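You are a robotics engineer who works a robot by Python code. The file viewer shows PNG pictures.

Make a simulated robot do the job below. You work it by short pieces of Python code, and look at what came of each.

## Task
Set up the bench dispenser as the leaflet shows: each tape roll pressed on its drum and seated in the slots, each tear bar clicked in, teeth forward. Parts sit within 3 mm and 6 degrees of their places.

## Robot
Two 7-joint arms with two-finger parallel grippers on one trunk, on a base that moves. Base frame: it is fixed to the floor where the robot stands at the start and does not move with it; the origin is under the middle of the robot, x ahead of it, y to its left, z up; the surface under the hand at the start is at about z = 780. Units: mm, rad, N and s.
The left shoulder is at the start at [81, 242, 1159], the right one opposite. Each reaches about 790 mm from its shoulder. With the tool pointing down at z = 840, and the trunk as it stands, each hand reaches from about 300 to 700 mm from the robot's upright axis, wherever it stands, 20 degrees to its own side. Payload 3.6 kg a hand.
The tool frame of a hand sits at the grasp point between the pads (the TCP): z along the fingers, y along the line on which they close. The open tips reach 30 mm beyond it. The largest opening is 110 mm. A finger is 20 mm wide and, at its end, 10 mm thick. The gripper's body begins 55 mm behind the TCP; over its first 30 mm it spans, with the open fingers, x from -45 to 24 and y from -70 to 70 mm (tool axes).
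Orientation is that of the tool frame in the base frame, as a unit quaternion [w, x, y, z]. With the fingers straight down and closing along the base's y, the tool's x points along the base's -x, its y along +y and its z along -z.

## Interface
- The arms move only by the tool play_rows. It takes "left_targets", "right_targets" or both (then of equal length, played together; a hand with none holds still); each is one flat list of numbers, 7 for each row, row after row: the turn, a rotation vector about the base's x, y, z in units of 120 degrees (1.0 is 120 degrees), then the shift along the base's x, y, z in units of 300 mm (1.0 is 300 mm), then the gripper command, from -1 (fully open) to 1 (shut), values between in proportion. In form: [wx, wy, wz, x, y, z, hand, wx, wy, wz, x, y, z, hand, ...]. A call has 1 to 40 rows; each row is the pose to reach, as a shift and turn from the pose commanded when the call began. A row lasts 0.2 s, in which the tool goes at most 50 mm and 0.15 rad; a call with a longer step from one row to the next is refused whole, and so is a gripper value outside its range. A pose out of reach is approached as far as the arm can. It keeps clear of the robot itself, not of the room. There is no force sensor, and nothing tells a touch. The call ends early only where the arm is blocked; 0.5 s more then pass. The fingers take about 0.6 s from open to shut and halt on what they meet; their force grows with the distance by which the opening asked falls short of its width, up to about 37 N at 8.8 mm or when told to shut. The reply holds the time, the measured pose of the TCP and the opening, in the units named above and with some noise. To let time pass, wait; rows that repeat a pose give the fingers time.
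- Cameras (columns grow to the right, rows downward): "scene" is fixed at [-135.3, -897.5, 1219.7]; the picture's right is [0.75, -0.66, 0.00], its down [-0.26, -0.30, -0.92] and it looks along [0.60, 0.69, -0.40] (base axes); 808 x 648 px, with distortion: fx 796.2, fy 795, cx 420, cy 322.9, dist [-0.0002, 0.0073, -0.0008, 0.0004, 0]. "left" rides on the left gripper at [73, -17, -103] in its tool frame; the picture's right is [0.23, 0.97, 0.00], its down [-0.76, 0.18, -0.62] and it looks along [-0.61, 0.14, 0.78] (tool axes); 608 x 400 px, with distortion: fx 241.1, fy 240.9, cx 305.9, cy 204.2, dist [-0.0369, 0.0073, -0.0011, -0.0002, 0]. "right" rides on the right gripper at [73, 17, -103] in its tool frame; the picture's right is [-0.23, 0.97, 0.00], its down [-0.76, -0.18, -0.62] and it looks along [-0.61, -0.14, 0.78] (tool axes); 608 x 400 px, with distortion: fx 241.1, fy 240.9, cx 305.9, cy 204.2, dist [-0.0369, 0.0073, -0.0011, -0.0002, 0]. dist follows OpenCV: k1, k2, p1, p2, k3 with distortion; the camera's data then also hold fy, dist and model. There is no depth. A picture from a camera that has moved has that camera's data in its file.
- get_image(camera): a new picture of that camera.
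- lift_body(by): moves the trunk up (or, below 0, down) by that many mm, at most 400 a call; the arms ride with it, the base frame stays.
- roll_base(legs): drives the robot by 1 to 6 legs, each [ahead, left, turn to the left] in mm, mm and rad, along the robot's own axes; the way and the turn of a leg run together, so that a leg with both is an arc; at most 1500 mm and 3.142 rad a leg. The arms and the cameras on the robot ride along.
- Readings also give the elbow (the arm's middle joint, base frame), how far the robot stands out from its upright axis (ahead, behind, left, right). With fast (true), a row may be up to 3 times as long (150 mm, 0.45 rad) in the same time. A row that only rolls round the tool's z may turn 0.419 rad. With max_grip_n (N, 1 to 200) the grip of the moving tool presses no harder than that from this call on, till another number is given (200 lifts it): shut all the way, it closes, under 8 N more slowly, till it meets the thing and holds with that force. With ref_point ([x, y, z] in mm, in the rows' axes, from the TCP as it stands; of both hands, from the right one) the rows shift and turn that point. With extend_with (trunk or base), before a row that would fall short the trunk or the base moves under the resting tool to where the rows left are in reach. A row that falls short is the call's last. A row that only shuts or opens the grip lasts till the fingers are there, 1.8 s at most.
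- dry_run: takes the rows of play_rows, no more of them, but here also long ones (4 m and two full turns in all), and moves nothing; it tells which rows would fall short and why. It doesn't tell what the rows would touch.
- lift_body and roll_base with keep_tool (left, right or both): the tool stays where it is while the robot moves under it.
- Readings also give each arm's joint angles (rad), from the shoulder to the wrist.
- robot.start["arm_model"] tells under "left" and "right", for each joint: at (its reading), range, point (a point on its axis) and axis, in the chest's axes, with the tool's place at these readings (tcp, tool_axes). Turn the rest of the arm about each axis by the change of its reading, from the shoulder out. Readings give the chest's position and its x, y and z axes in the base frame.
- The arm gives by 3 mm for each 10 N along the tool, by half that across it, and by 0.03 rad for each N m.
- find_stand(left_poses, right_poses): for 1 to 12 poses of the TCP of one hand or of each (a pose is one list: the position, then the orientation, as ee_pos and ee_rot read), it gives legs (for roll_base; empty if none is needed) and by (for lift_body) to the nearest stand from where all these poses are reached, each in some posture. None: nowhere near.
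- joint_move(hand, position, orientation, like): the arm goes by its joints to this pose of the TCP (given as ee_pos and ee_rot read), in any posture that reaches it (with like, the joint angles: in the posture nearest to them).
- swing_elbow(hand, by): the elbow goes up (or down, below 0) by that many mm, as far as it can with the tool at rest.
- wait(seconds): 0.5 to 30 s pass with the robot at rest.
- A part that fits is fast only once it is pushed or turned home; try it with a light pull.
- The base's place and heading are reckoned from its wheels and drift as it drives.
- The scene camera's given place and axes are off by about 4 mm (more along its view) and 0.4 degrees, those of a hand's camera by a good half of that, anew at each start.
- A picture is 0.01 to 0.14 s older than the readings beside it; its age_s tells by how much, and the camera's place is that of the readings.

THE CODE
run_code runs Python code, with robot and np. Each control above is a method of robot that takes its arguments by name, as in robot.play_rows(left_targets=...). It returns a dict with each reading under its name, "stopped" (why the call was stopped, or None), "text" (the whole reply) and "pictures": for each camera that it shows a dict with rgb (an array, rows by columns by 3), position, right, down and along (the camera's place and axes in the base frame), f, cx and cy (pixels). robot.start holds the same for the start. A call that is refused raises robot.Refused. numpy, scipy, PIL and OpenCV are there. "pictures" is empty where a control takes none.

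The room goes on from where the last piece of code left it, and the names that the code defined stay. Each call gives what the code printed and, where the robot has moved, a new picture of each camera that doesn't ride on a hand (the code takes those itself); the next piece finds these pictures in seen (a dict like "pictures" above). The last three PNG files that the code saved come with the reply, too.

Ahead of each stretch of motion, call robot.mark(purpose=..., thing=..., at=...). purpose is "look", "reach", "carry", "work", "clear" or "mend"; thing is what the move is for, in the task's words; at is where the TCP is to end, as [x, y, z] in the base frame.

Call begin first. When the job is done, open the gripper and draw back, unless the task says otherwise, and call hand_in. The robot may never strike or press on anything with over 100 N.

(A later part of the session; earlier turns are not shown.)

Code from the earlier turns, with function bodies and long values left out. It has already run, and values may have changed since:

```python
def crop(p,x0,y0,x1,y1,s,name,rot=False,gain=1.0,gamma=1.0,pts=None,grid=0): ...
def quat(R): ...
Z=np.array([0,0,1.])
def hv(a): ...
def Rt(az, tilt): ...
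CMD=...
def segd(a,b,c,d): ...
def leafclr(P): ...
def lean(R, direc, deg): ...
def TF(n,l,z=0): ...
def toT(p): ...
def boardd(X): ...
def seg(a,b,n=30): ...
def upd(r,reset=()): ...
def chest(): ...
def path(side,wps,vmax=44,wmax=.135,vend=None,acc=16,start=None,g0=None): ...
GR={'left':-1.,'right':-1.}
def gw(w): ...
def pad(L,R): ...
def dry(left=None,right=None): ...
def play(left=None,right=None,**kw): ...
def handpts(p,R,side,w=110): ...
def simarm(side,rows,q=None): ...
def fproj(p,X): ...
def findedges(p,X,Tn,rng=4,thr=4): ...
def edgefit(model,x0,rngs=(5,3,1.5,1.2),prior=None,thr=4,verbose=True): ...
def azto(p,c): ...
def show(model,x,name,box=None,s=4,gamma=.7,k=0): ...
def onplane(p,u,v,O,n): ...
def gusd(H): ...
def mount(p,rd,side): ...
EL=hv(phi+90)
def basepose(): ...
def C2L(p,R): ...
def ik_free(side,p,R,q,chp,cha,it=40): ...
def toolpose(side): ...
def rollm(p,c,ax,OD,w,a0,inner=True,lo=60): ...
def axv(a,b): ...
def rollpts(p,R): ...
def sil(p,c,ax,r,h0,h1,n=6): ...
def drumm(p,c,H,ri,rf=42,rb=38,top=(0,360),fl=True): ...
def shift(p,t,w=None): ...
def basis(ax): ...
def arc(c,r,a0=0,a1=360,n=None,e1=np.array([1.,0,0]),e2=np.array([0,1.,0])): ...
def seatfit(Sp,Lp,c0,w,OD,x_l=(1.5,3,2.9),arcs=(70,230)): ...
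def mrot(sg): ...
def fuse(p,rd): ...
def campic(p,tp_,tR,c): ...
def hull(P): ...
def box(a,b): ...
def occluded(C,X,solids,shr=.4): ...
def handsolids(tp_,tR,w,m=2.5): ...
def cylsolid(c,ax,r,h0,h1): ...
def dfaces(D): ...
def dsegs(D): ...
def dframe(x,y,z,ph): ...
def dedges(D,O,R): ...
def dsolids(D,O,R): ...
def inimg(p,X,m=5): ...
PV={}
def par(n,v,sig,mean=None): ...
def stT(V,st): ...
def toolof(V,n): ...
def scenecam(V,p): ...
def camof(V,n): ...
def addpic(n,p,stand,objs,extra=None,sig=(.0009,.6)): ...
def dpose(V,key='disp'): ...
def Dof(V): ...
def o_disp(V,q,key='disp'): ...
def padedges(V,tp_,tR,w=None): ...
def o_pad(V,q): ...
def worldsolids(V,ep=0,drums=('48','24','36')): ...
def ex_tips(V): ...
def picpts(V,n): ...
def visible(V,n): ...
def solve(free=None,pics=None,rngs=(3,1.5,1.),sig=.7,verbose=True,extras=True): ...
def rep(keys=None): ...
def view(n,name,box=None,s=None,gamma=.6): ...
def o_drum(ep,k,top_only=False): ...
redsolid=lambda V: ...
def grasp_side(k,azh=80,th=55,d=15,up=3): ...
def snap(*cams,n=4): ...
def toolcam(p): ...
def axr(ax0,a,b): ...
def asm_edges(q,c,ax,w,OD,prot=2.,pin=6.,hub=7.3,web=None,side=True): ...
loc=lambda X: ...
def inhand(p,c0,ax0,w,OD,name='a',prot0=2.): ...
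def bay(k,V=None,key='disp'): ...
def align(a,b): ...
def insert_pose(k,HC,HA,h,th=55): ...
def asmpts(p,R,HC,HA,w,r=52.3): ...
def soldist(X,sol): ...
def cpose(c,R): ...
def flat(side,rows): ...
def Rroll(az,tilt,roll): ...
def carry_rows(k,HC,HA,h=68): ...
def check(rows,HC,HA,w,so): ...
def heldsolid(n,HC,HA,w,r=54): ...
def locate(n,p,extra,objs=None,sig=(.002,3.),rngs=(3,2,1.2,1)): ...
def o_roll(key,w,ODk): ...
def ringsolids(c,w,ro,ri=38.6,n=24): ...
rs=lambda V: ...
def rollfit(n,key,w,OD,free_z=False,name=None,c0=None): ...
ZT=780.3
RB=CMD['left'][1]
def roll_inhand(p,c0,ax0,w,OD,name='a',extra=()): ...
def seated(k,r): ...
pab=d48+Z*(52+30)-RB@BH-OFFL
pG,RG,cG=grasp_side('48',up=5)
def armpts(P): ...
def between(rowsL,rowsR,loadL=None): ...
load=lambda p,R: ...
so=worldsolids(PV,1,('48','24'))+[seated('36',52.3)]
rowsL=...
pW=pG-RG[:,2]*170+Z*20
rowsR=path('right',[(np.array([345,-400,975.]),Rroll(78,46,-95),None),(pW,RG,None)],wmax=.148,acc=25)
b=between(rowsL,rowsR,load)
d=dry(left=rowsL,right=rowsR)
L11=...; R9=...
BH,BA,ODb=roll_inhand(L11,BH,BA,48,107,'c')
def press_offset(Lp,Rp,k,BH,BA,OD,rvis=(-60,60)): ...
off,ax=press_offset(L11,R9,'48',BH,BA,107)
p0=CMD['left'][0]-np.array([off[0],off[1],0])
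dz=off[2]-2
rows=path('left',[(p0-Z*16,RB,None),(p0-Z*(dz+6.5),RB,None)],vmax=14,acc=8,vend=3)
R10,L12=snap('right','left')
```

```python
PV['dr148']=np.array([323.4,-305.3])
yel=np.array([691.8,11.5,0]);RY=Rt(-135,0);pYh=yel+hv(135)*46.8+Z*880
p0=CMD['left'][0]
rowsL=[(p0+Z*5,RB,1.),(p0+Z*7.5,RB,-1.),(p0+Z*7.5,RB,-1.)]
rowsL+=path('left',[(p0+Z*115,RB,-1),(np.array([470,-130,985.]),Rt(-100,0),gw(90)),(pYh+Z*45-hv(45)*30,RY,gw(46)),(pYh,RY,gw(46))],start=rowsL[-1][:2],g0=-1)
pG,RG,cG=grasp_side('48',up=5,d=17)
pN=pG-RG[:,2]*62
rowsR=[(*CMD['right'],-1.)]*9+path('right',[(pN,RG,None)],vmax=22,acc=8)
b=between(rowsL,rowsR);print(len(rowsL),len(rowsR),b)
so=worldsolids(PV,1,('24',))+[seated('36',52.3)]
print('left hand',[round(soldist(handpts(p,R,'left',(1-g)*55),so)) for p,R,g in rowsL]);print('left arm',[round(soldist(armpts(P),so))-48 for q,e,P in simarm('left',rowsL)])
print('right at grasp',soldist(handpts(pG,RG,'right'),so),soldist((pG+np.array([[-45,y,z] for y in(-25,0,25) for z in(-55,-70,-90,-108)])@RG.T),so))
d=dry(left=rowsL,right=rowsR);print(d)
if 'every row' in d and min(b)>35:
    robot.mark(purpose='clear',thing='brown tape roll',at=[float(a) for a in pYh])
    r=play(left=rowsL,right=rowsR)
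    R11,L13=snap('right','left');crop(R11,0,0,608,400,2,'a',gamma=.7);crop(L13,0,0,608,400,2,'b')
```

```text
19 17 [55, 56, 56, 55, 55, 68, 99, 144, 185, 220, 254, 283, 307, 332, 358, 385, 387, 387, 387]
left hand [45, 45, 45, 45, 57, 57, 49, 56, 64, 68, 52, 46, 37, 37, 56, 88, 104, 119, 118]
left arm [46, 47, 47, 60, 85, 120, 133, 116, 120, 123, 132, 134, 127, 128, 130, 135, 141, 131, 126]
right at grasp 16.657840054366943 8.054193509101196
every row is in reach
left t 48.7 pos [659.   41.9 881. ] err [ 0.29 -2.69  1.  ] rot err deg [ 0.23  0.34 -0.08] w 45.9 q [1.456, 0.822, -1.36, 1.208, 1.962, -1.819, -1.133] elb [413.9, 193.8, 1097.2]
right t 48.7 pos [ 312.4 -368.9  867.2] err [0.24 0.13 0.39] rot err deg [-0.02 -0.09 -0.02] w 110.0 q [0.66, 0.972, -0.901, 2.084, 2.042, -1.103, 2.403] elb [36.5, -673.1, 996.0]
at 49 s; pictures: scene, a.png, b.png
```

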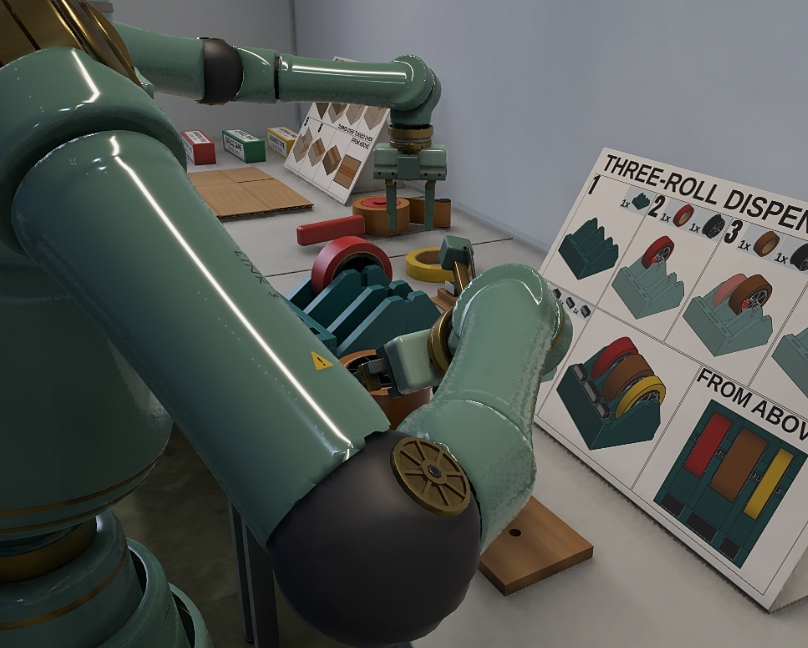

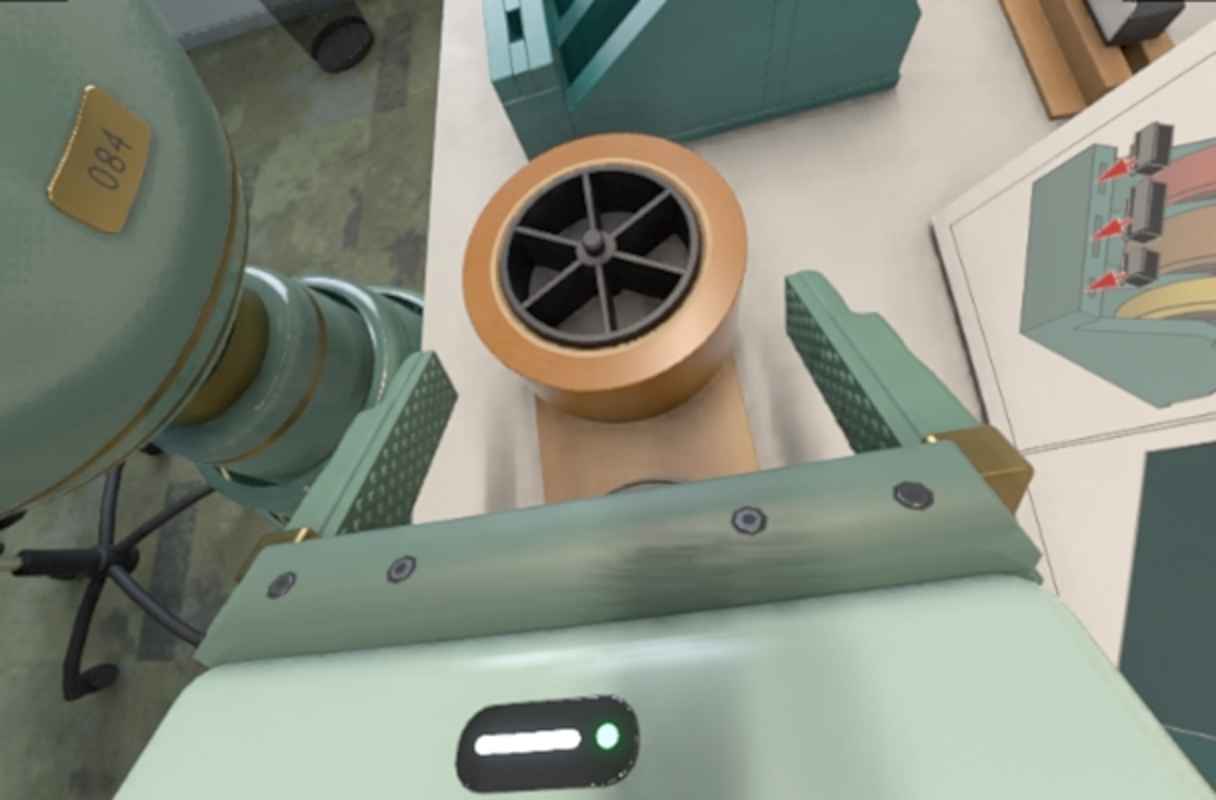

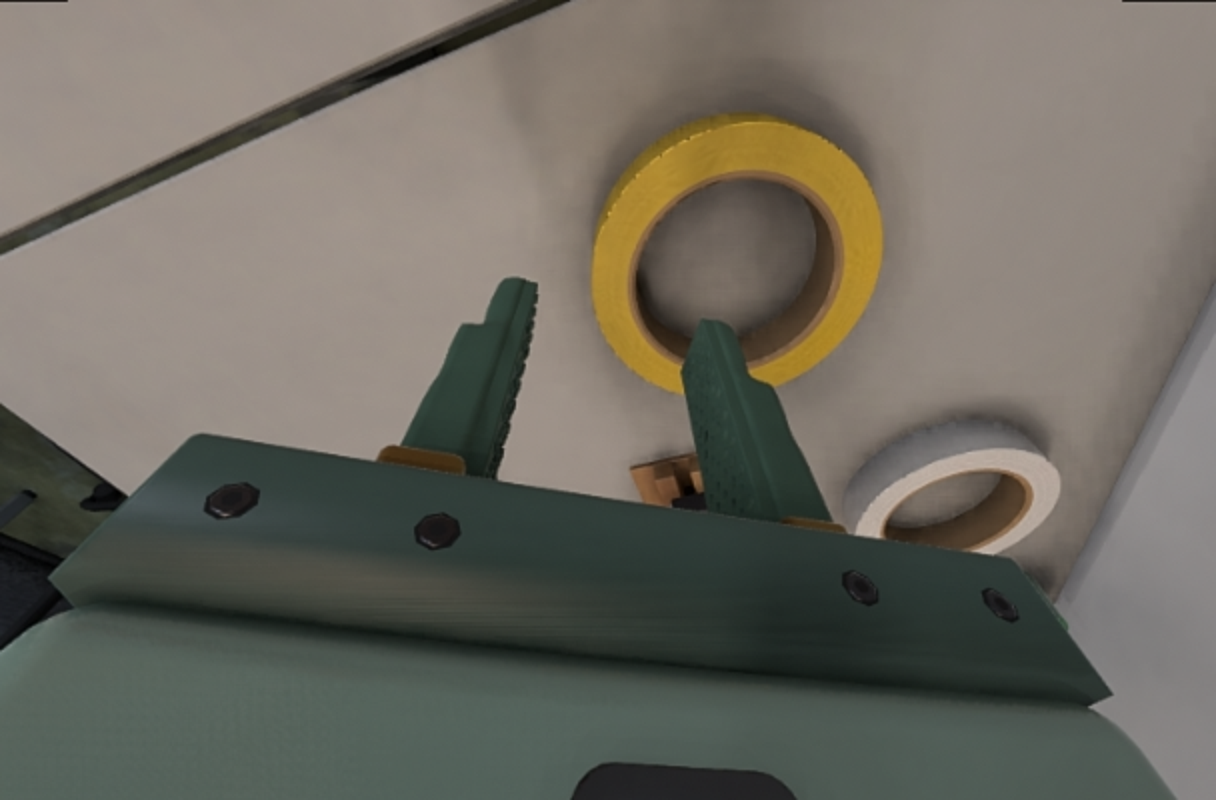

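```python
cT,aT=inhand(R11,RG.T@(cG-pN),RG.T@Z,48,106.7,'a')
fs=handsolids(np.zeros(3),np.eye(3),L13['w'],3)[1:]
yT,yA,ODy=roll_inhand(L13,RY.T@(yel+Z*ZT-pYh),np.array([0,0,-1.]),24,111,'b',extra=fs)
print('yellow world',L13['tp']+L13['tR']@yT,'brown world',R11['tp']+R11['tR']@cT)
```

```text
n 58 of 58 med 0.16 rms 0.36 sd [0.08 0.09 0.43]
n 217 of 222 med 0.13 rms 0.22 sd [0.08 0.05 0.24 0.   0.   0.15 0.12 0.31 0.12 0.21]
centre [-4.41 -0.83 83.1 ] stage1 [-4.36 -0.84 83.44] was [-4.1  -0.   81.87] tilt [0.38 0.03] OD,prot,pin,hub,web [106.6    1.68   5.46   7.16   1.12]
n 109 of 145 med 0.27 rms 0.46 sd [0.22 0.18 0.39 0.01 0.01 0.27]
underside [  2.12  47.99 104.4 ] was [-0.  46.8 99.7] tilt [ 2.18 -0.25] OD 111.19845910761381
yellow world [693.92  10.74 776.17] brown world [ 323.17 -304.7   816.29]
at 49 s; pictures: a.png, b.png
```

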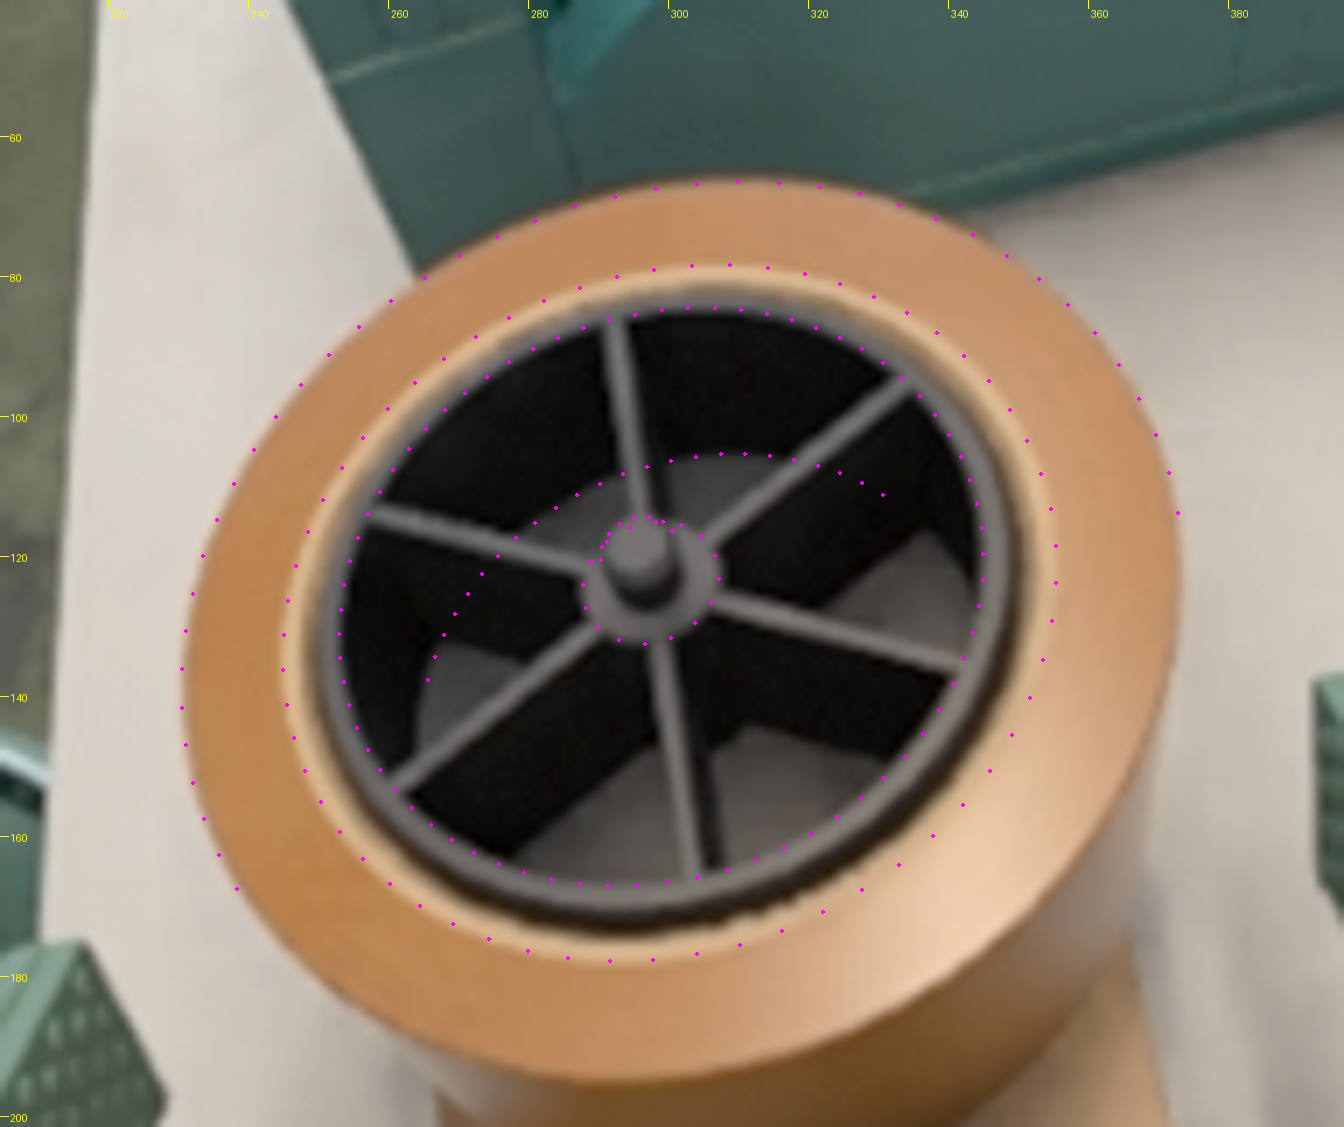

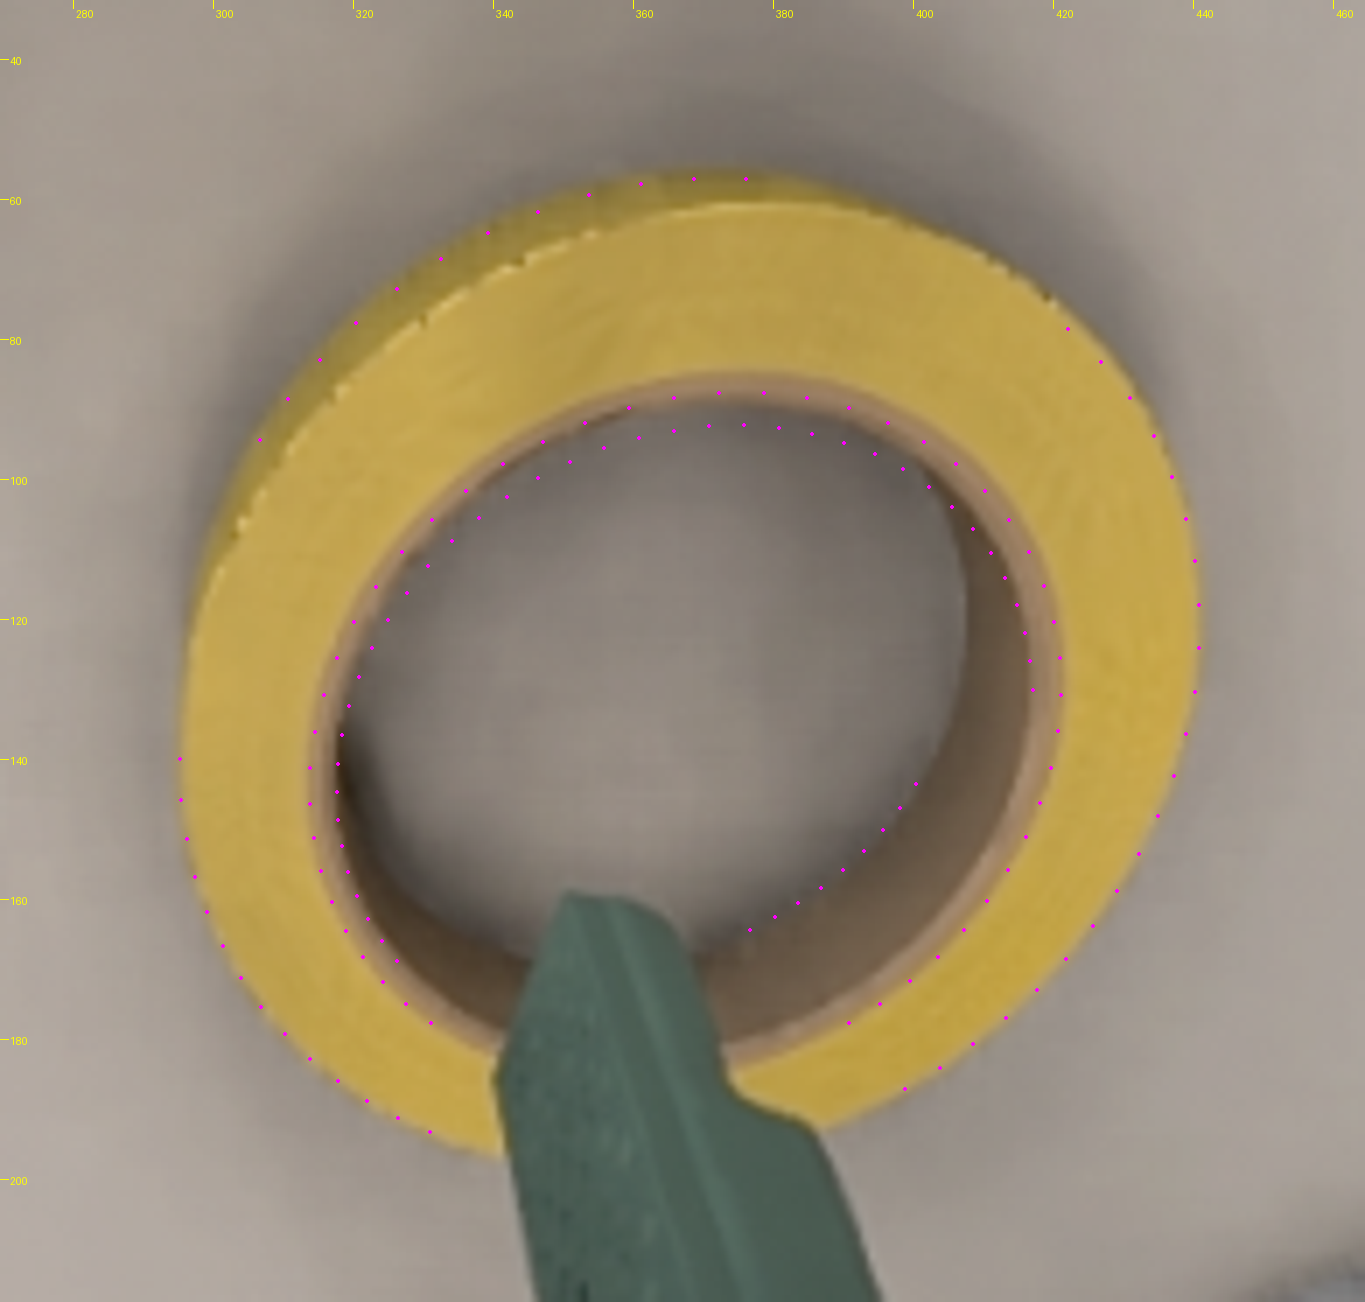

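```python
def roll_inhand(p,c0,ax0,w,OD,name='a',extra=(),tiltsig=1.,zsig=3):
    q=toolcam(p);hs=handsolids(np.zeros(3),np.eye(3),p['w'])[:1]+list(extra)
    def gen(x,stage):
        c=x[:3];ax=axr(ax0,x[3],x[4]);v=q['position']-c;e1=v-ax*(v@ax);e1/=np.linalg.norm(e1);B=dict(e1=e1,e2=np.cross(ax,e1))
        L=[arc(c+ax*(w-.6),x[5]/2,n=72,**B)]
        if stage:L+=[arc(c+ax*(w-.3),38.1,-100,100,**B),arc(c+ax*w,41.1,n=60,**B),arc(c,38.1,135,225,**B),arc(c+ax*.9,x[5]/2,-30,30,**B)]
        return np.vstack([a[0] for a in L]),np.vstack([a[1] for a in L])
    x=np.array([*c0,0,0,OD])
    for stage,rngs in((0,(5,3,1.5)),(1,(1.5,1.2,1))):
        vis=~occluded(q['position'],gen(x,stage)[0],hs)
        def m(x):
            X,T_=gen(x,stage);return [(q,X[vis],T_[vis])]
        x=edgefit(m,x,rngs=rngs,prior=lambda x:[(x[5]-OD)/(1 if stage else .05),np.degrees(x[3])/tiltsig,np.degrees(x[4])/tiltsig,((x[:3]-c0)@ax0)/zsig])
    print('underside',x[:3],'was',c0,'tilt',np.degrees(x[3:5]),'OD',x[5]);show(m,x,name);return x[:3],axr(ax0,x[3],x[4]),x[5]
yT,yA,ODy=roll_inhand(L13,L13['tR'].T@(yel+Z*ZT-L13['tp']),L13['tR'].T@Z,24,110.5,'b',extra=fs,tiltsig=.05)
print('yellow world',L13['tp']+L13['tR']@yT)
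```

```text
n 65 of 61 med 0.11 rms 0.23 sd [0.08 0.11 0.22 0.   0.   0.07]
n 165 of 170 med 0.11 rms 0.25 sd [0.07 0.08 0.2  0.   0.   0.14]
underside [  3.    47.19 103.12] was [  1.14  45.94 100.28] tilt [-0.02 -0.01] OD 110.27080433942248
yellow world [693.98  11.94 777.45]
at 49 s; pictures: b.png
```

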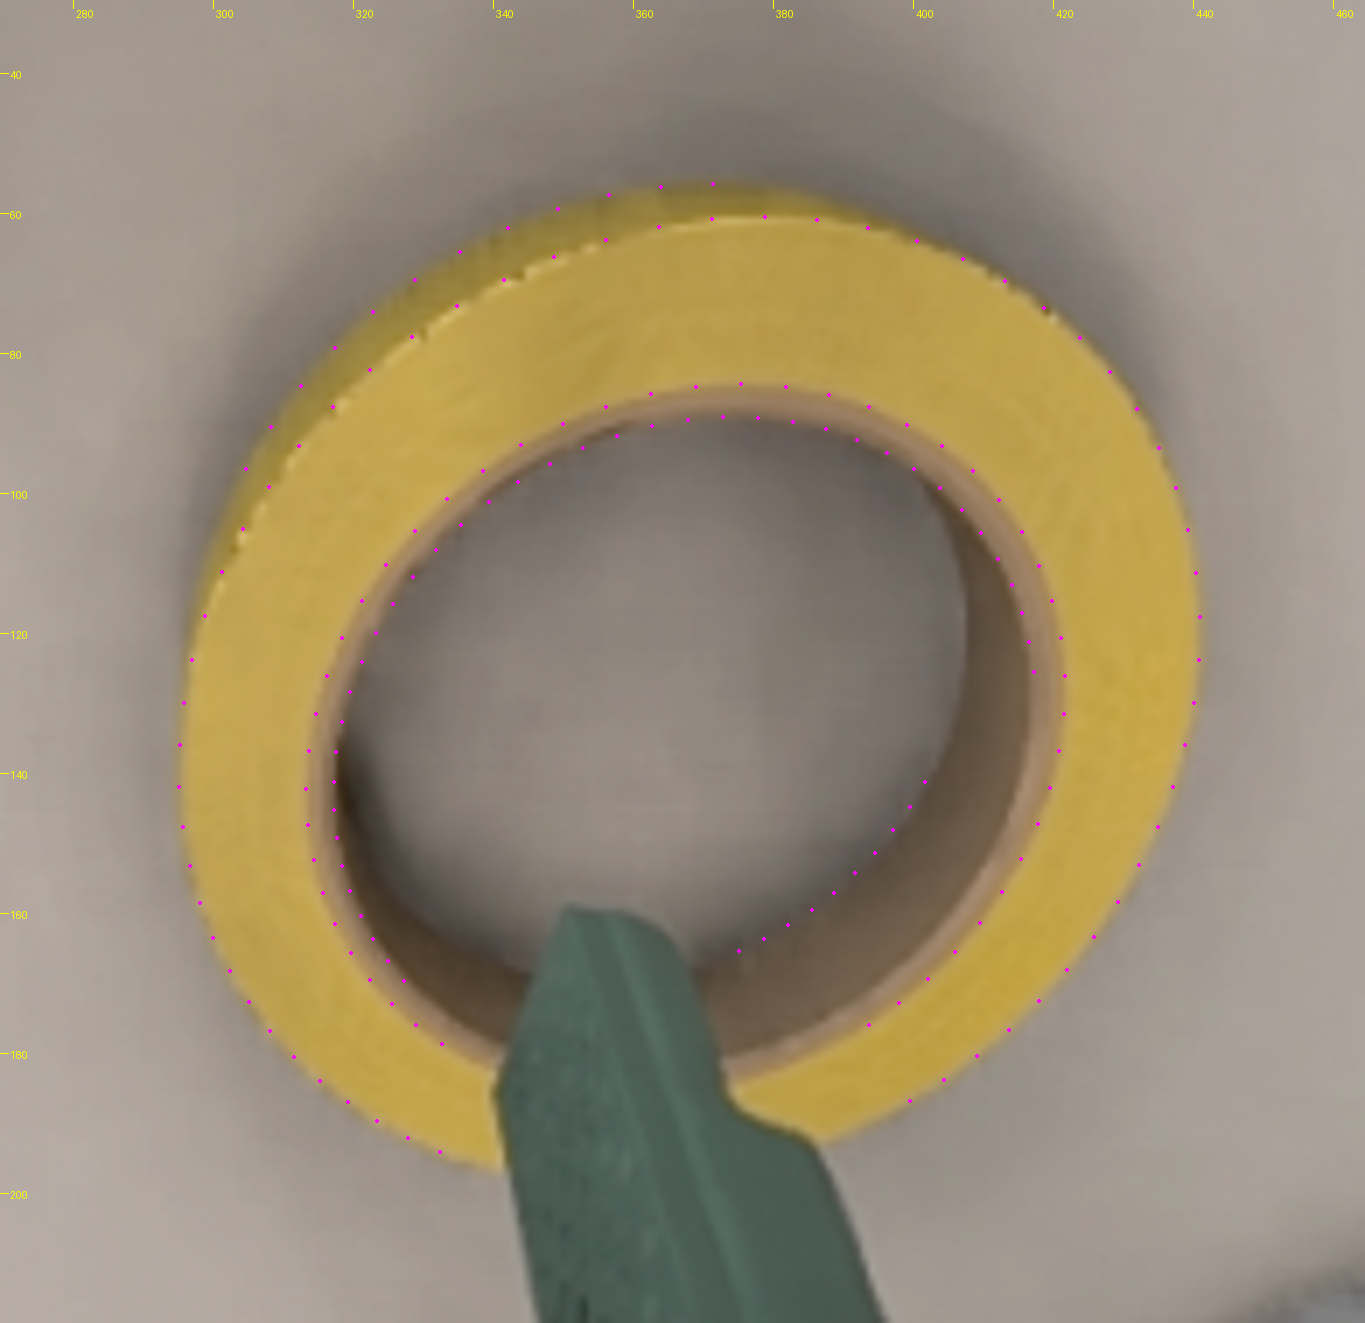

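```python
pG2=CMD['right'][0]+RG@(cT-np.array([-4.1,0,19.9]))
rowsR=path('right',[(pG2-RG[:,2]*45,RG,None),(pG2,RG,None)],vmax=16,acc=8,vend=5)
rowsR+=[(pG2,RG,-1.)]+[(pG2,RG,1.)]*2+path('right',[(pG2+Z*15,RG,1.)],start=(pG2,RG),g0=1.,vmax=10,acc=6)
pY=CMD['left'][0]+RY@np.array([3.3,46.7-45.95,101.5-44])
rowsL=path('left',[(pY,RY,gw(36))],vmax=16,acc=8,vend=5);rowsL+=[(pY,RY,gw(36))]+[(pY,RY,1.)]*3
d=dry(left=rowsL,right=rowsR);print(d,len(rowsL),len(rowsR))
if 'every row' in d:
    robot.mark(purpose='reach',thing='brown roll on its drum',at=[float(a) for a in pG2])
    r=play(left=rowsL,right=rowsR)
    R12,L14=snap('right','left');crop(L14,0,0,608,400,2,'b')
    HC,HA=inhand(R12,np.array([-4.1,0,19.9]),RG.T@Z,48,106.7,'a')
```

```text
every row is in reach 10 12
left t 51.8 pos [660.3  44.5 823.6] err [-1.27 -1.9   1.1 ] rot err deg [-0.3   0.12 -0.08] w 17.2 q [1.346, 0.775, -1.342, 1.11, 1.854, -1.674, -1.244] elb [413.7, 186.4, 1070.2]
right t 51.8 pos [ 320.1 -317.9  845.6] err [-0.2   0.18  0.29] rot err deg [-0.08  0.06  0.06] w 105.5 q [0.672, 0.826, -0.988, 2.059, 1.847, -1.059, 2.512] elb [61.9, -650.6, 965.1]
n 58 of 58 med 0.3 rms 0.48 sd [0.08 0.13 0.33]
n 208 of 211 med 0.1 rms 0.22 sd [0.06 0.04 0.11 0.   0.   0.13 0.1  0.29 0.09 0.17]
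centre [-4.4  -0.21 19.06] stage1 [-4.35 -0.08 18.89] was [-4.1  0.  19.9] tilt [0.39 0.05] OD,prot,pin,hub,web [106.54   1.77   4.92   7.12   1.23]
at 52 s; pictures: scene, b.png, a.png
```

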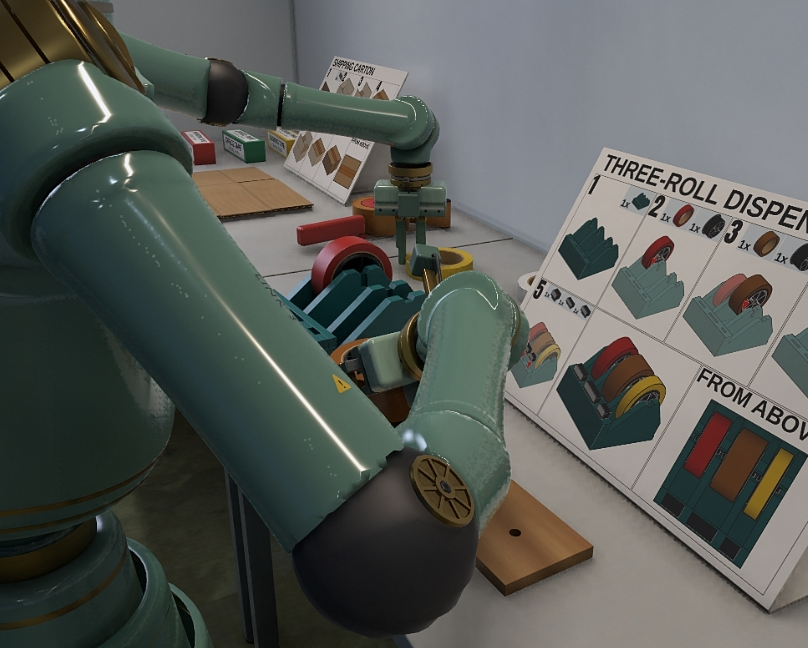

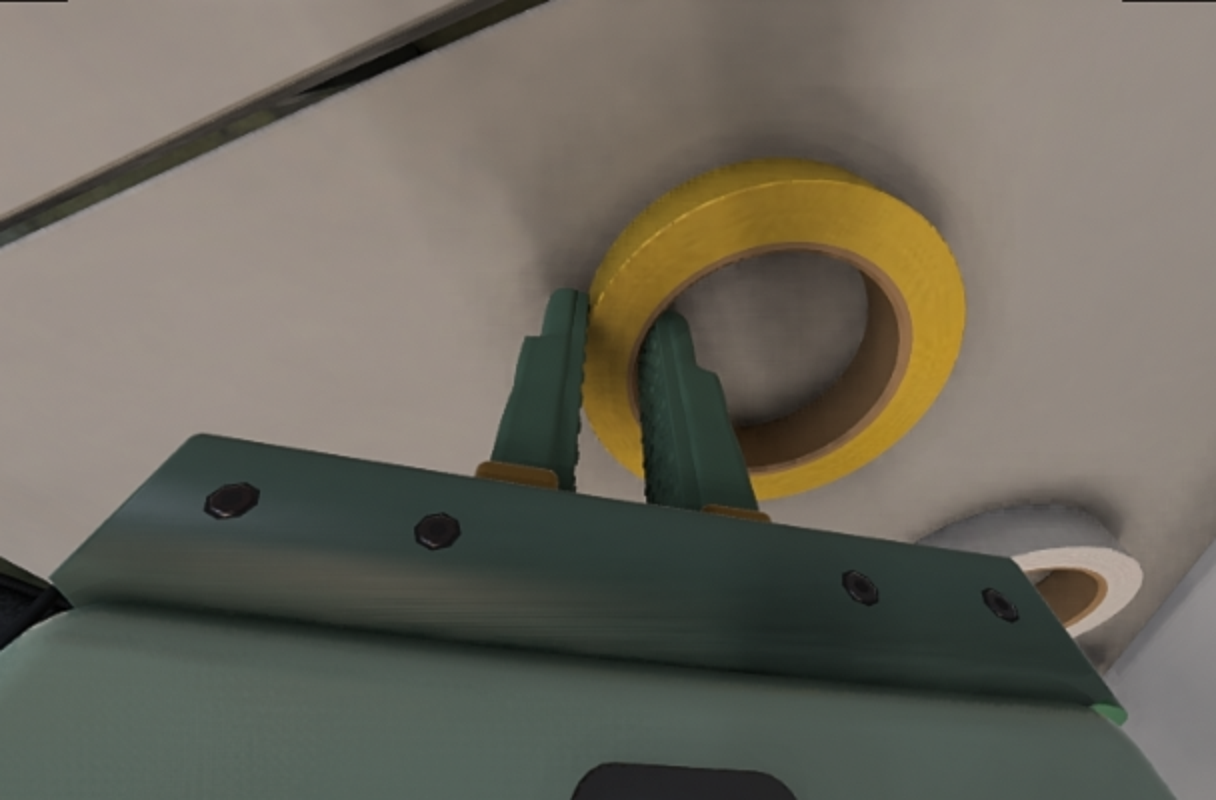

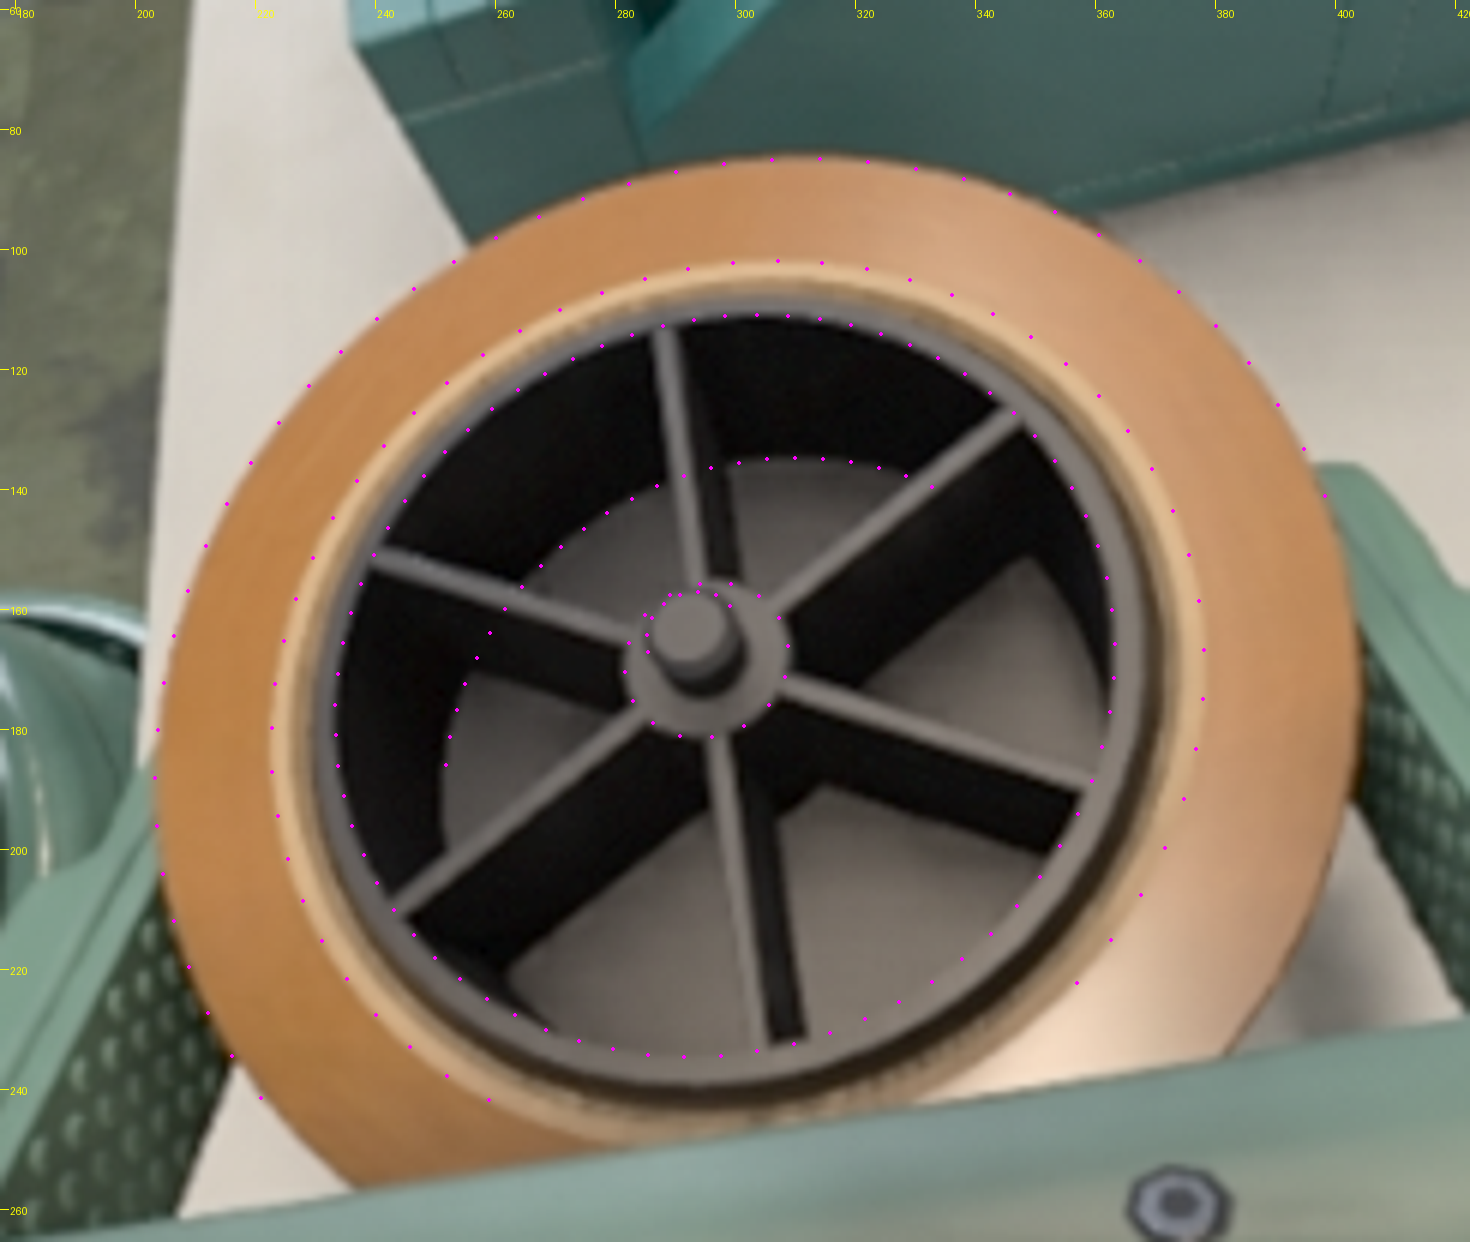

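```python
ZAX=71.9
def carry_rows(k,HC,HA,h=75,th=55,up=75):
    pI,RI=insert_pose(k,HC,HA,h,th);cp=lambda c,R:(np.array(c,float)-R@HC,R,None)
    c0=CMD['right'][0]+CMD['right'][1]@HC;cb=bay(k)[0];top=cb+Z*108
    mid=(c0+cb)/2;mid[2]=962
    return path('right',[cp(c0+Z*up,Rroll(78,th-3,-35)),cp(mid,Rroll(75,45,-100)),cp(top+Z*6-EL*18,Rroll(80,92-th,-160)),cp(top,RI),(pI,RI,None)],vend=8,wmax=.148,acc=20)
rowsR=carry_rows('48',HC,HA,76)
so=worldsolids(PV,1,('24',))+[seated('36',52.3)]
sim=simarm('right',rowsR+[(*insert_pose('48',HC,HA,0),1)])
cl=[round(soldist(asmpts(p,R,HC,HA,48,53.4),so)) for p,R,g in rowsR];print(cl)
print([round(min(soldist(handpts(p,R,'right'),so),boardd(handpts(p,R,'right')).min())) for p,R,g in rowsR],soldist(handpts(*insert_pose('48',HC,HA,0),'right',105),so))
print([round(soldist(armpts(P),so))-48 for q,e,P in sim],sim[-1][2][3]);print(between([(*CMD['left'],1)],rowsR))
d=dry(right=rowsR);print(d)
if 'every row' in d and min(cl[:-3])>15:
    robot.mark(purpose='carry',thing='brown roll on its drum',at=[float(a) for a in insert_pose('48',HC,HA,0)[0]])
    r=play(right=rowsR)
    R13=snap('right');HC,HA=inhand(R13,HC,HA,48,106.6,'b',1.8)
    f=heldsolid('R13',HC,HA,48,55);tp_,tR=locate('R13',R13,lambda V,f=f:f(V)+[seated('36',53)])
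    cb,Rb=bay('48');print('roll in bay frame',Rb.T@(tp_+tR@HC-cb),'axis',np.degrees(Rb.T@tR@HA));view('R13','a')
```

```text
[28, 28, 30, 41, 39, 37, 34, 34, 36, 38, 34, 33, 33, 33, 35, 36, 37, 38, 37, 30, 28, 24, 21, 20, 12, 4]
[38, 53, 59, 62, 62, 62, 68, 72, 67, 59, 53, 43, 39, 37, 40, 43, 47, 51, 56, 61, 61, 62, 55, 49, 43, 37] 7.114493453191471
[47, 63, 83, 102, 119, 124, 112, 99, 101, 106, 114, 122, 127, 129, 131, 132, 126, 115, 105, 106, 105, 104, 103, 93, 78, 70, 28] [ 232.08 -472.63  952.24]
[378, 374, 371, 370, 367, 353, 341, 327, 313, 299, 286, 274, 264, 257, 251, 246, 242, 238, 236, 221, 206, 195, 187, 181, 181, 181]
every row is in reach
right t 57.4 pos [ 440.3 -156.6  940.3] err [ 1.18  0.22 -0.97] rot err deg [ 0.13  0.06 -0.19] w 105.5 q [1.141, 0.08, -1.068, 1.667, 1.71, -1.702, 0.14] elb [260.7, -479.7, 992.7]
n 57 of 58 med 0.25 rms 0.43 sd [0.07 0.1  0.25]
n 191 of 212 med 0.1 rms 0.25 sd [0.07 0.04 0.12 0.   0.   0.13 0.1  0.28 0.08 0.32]
centre [-4.46 -0.16 19.14] stage1 [-4.45 -0.21 19.45] was [-4.4  -0.21 19.06] tilt [ 0.05 -0.12] OD,prot,pin,hub,web [106.57   2.     5.9    7.05   0.96]
{'R13': (182, 191, 0.14)}
n_R13 [-0.02 -0.01  0.05 -0.23  0.22  0.22] +- [0.07 0.07 0.06 0.17 0.15 0.15]
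true-cmd [ 0.89  0.36 -0.83] [ 0.09  0.03 -0.19]
roll in bay frame [ 0.81  0.61 75.16] axis [ -0.08 -57.3   -0.04]
at 57 s; pictures: scene, b.png, a.png
```

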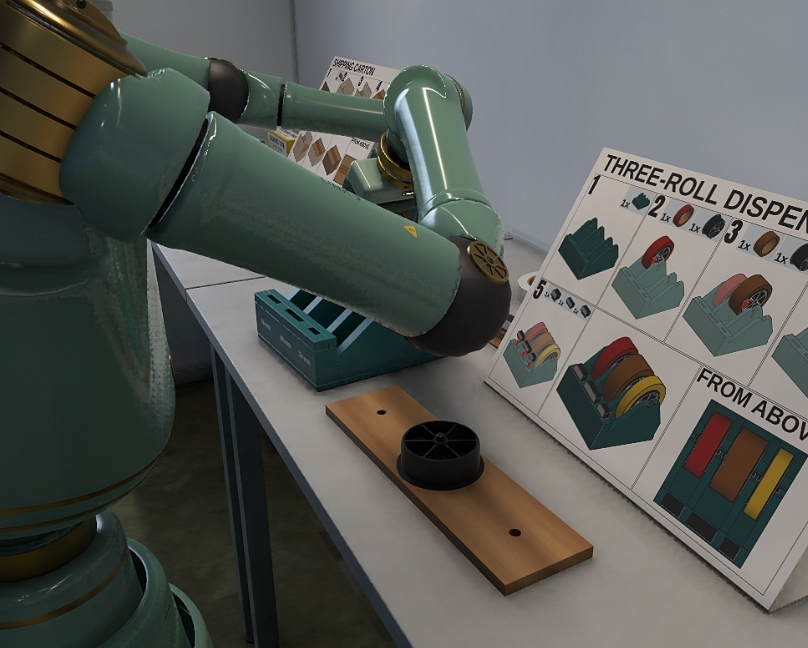

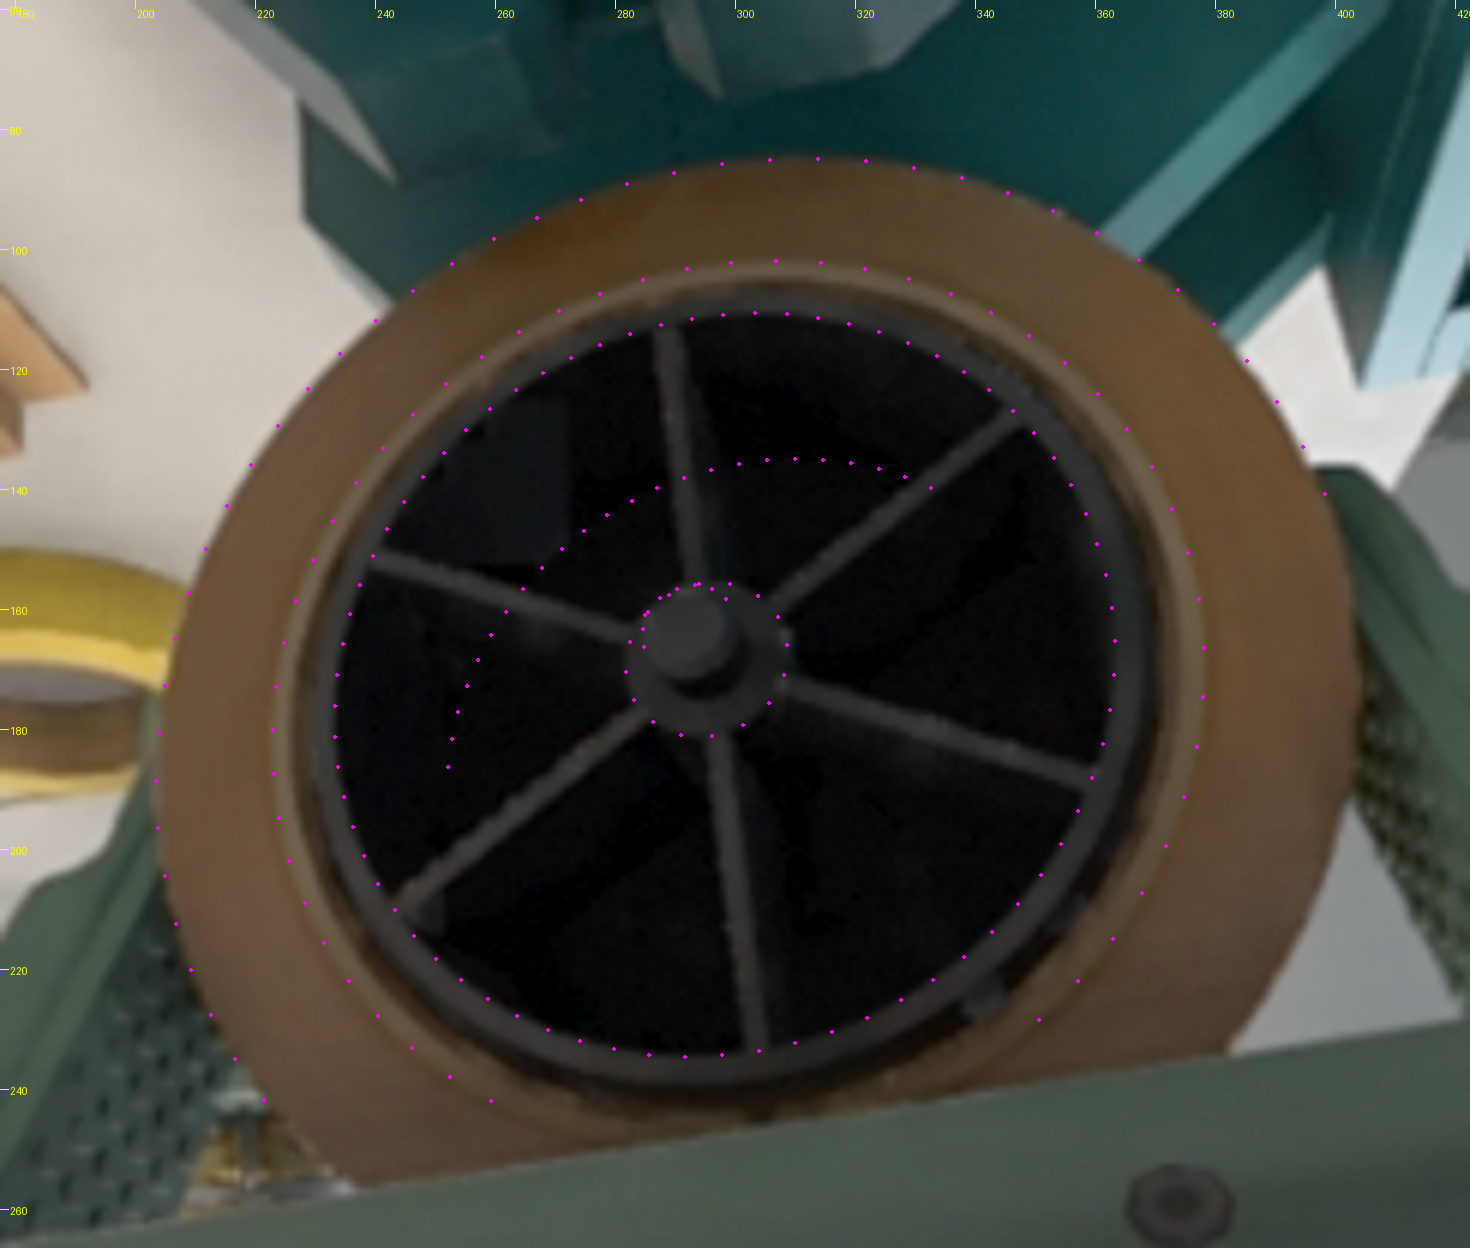

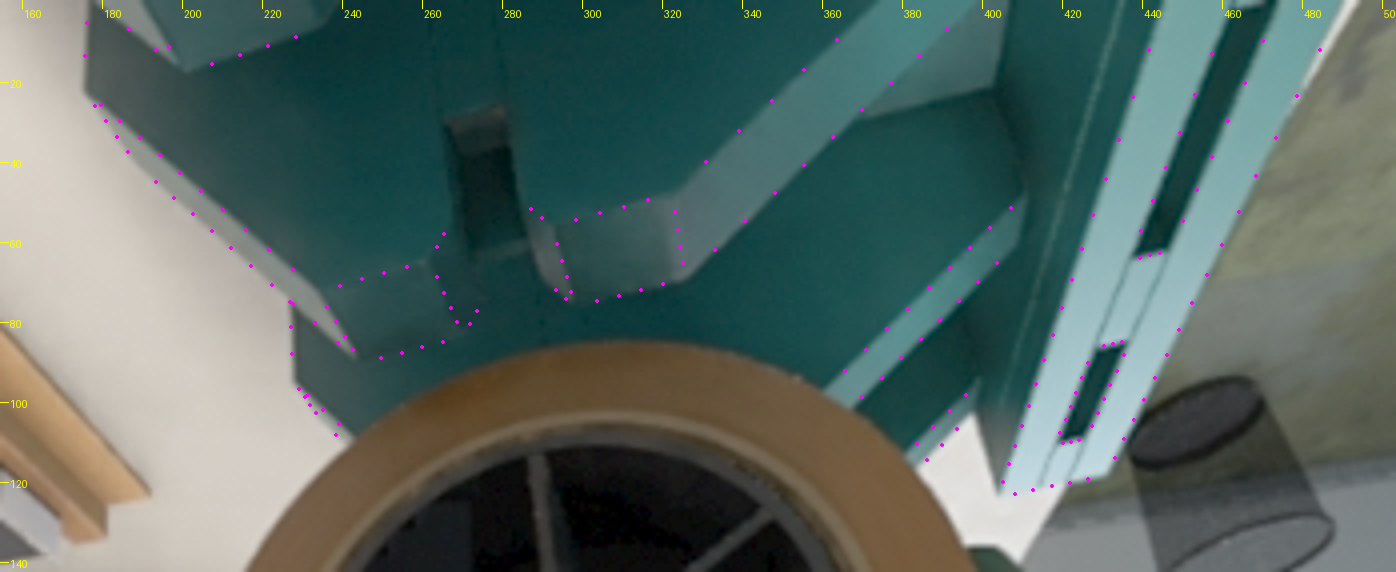

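```python
import inspect
print(CMD,GR)
e=Rb.T@(tp_+tR@HC-cb); p0,RI=CMD['right']; pS=p0-Rb@e-Rb[:,1]*.15
print(e,pS)
robot.mark(purpose='carry',thing='brown tape roll on its drum',at=[float(v) for v in pS])
rows=[(pS+Z*h,RI,1.) for h in (72,68,63,58,53)]
print(dry(right=rows))
play(right=rows)
R14=snap('right')
tp_,tR=locate('R14',R14,heldsolid('R14',HC,HA,48,54))
print('roll in bay',Rb.T@(tp_+tR@HC-cb), np.degrees(Rb.T@(tR@HA)))
view('R14','a')
```

```text
{'right': (array([ 439.12, -156.82,  941.27]), array([[-0.12, -0.99,  0.09],
       [-0.81,  0.15,  0.57],
       [-0.58, -0.  , -0.82]])), 'left': (array([661.57,  46.4 , 822.5 ]), array([[ 0.71,  0.71, -0.  ],
       [ 0.71, -0.71, -0.  ],
       [-0.  ,  0.  , -1.  ]]))} {'left': 1.0, 'right': 1.0}
[ 0.81  0.61 75.16] [ 438.21 -157.45  866.11]
every row is in reach
right t 58.6 pos [ 439.5 -157.6  918.3] err [ 1.29 -0.15 -0.81] rot err deg [-0.04 -0.09 -0.24] w 105.5 q [1.096, 0.089, -1.079, 1.658, 1.665, -1.67, 0.096] elb [246.7, -479.8, 979.2]
{'R14': (209, 221, 0.16)}
n_R14 [ 0.04  0.04  0.07 -0.88  0.43  0.15] +- [0.07 0.06 0.06 0.12 0.12 0.11]
true-cmd [ 0.01 -0.06 -0.23] [ 0.04  0.03 -0.21]
roll in bay [-0.8  -0.71 53.58] [ -0.09 -57.3    0.02]
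at 59 s; pictures: scene, a.png
```

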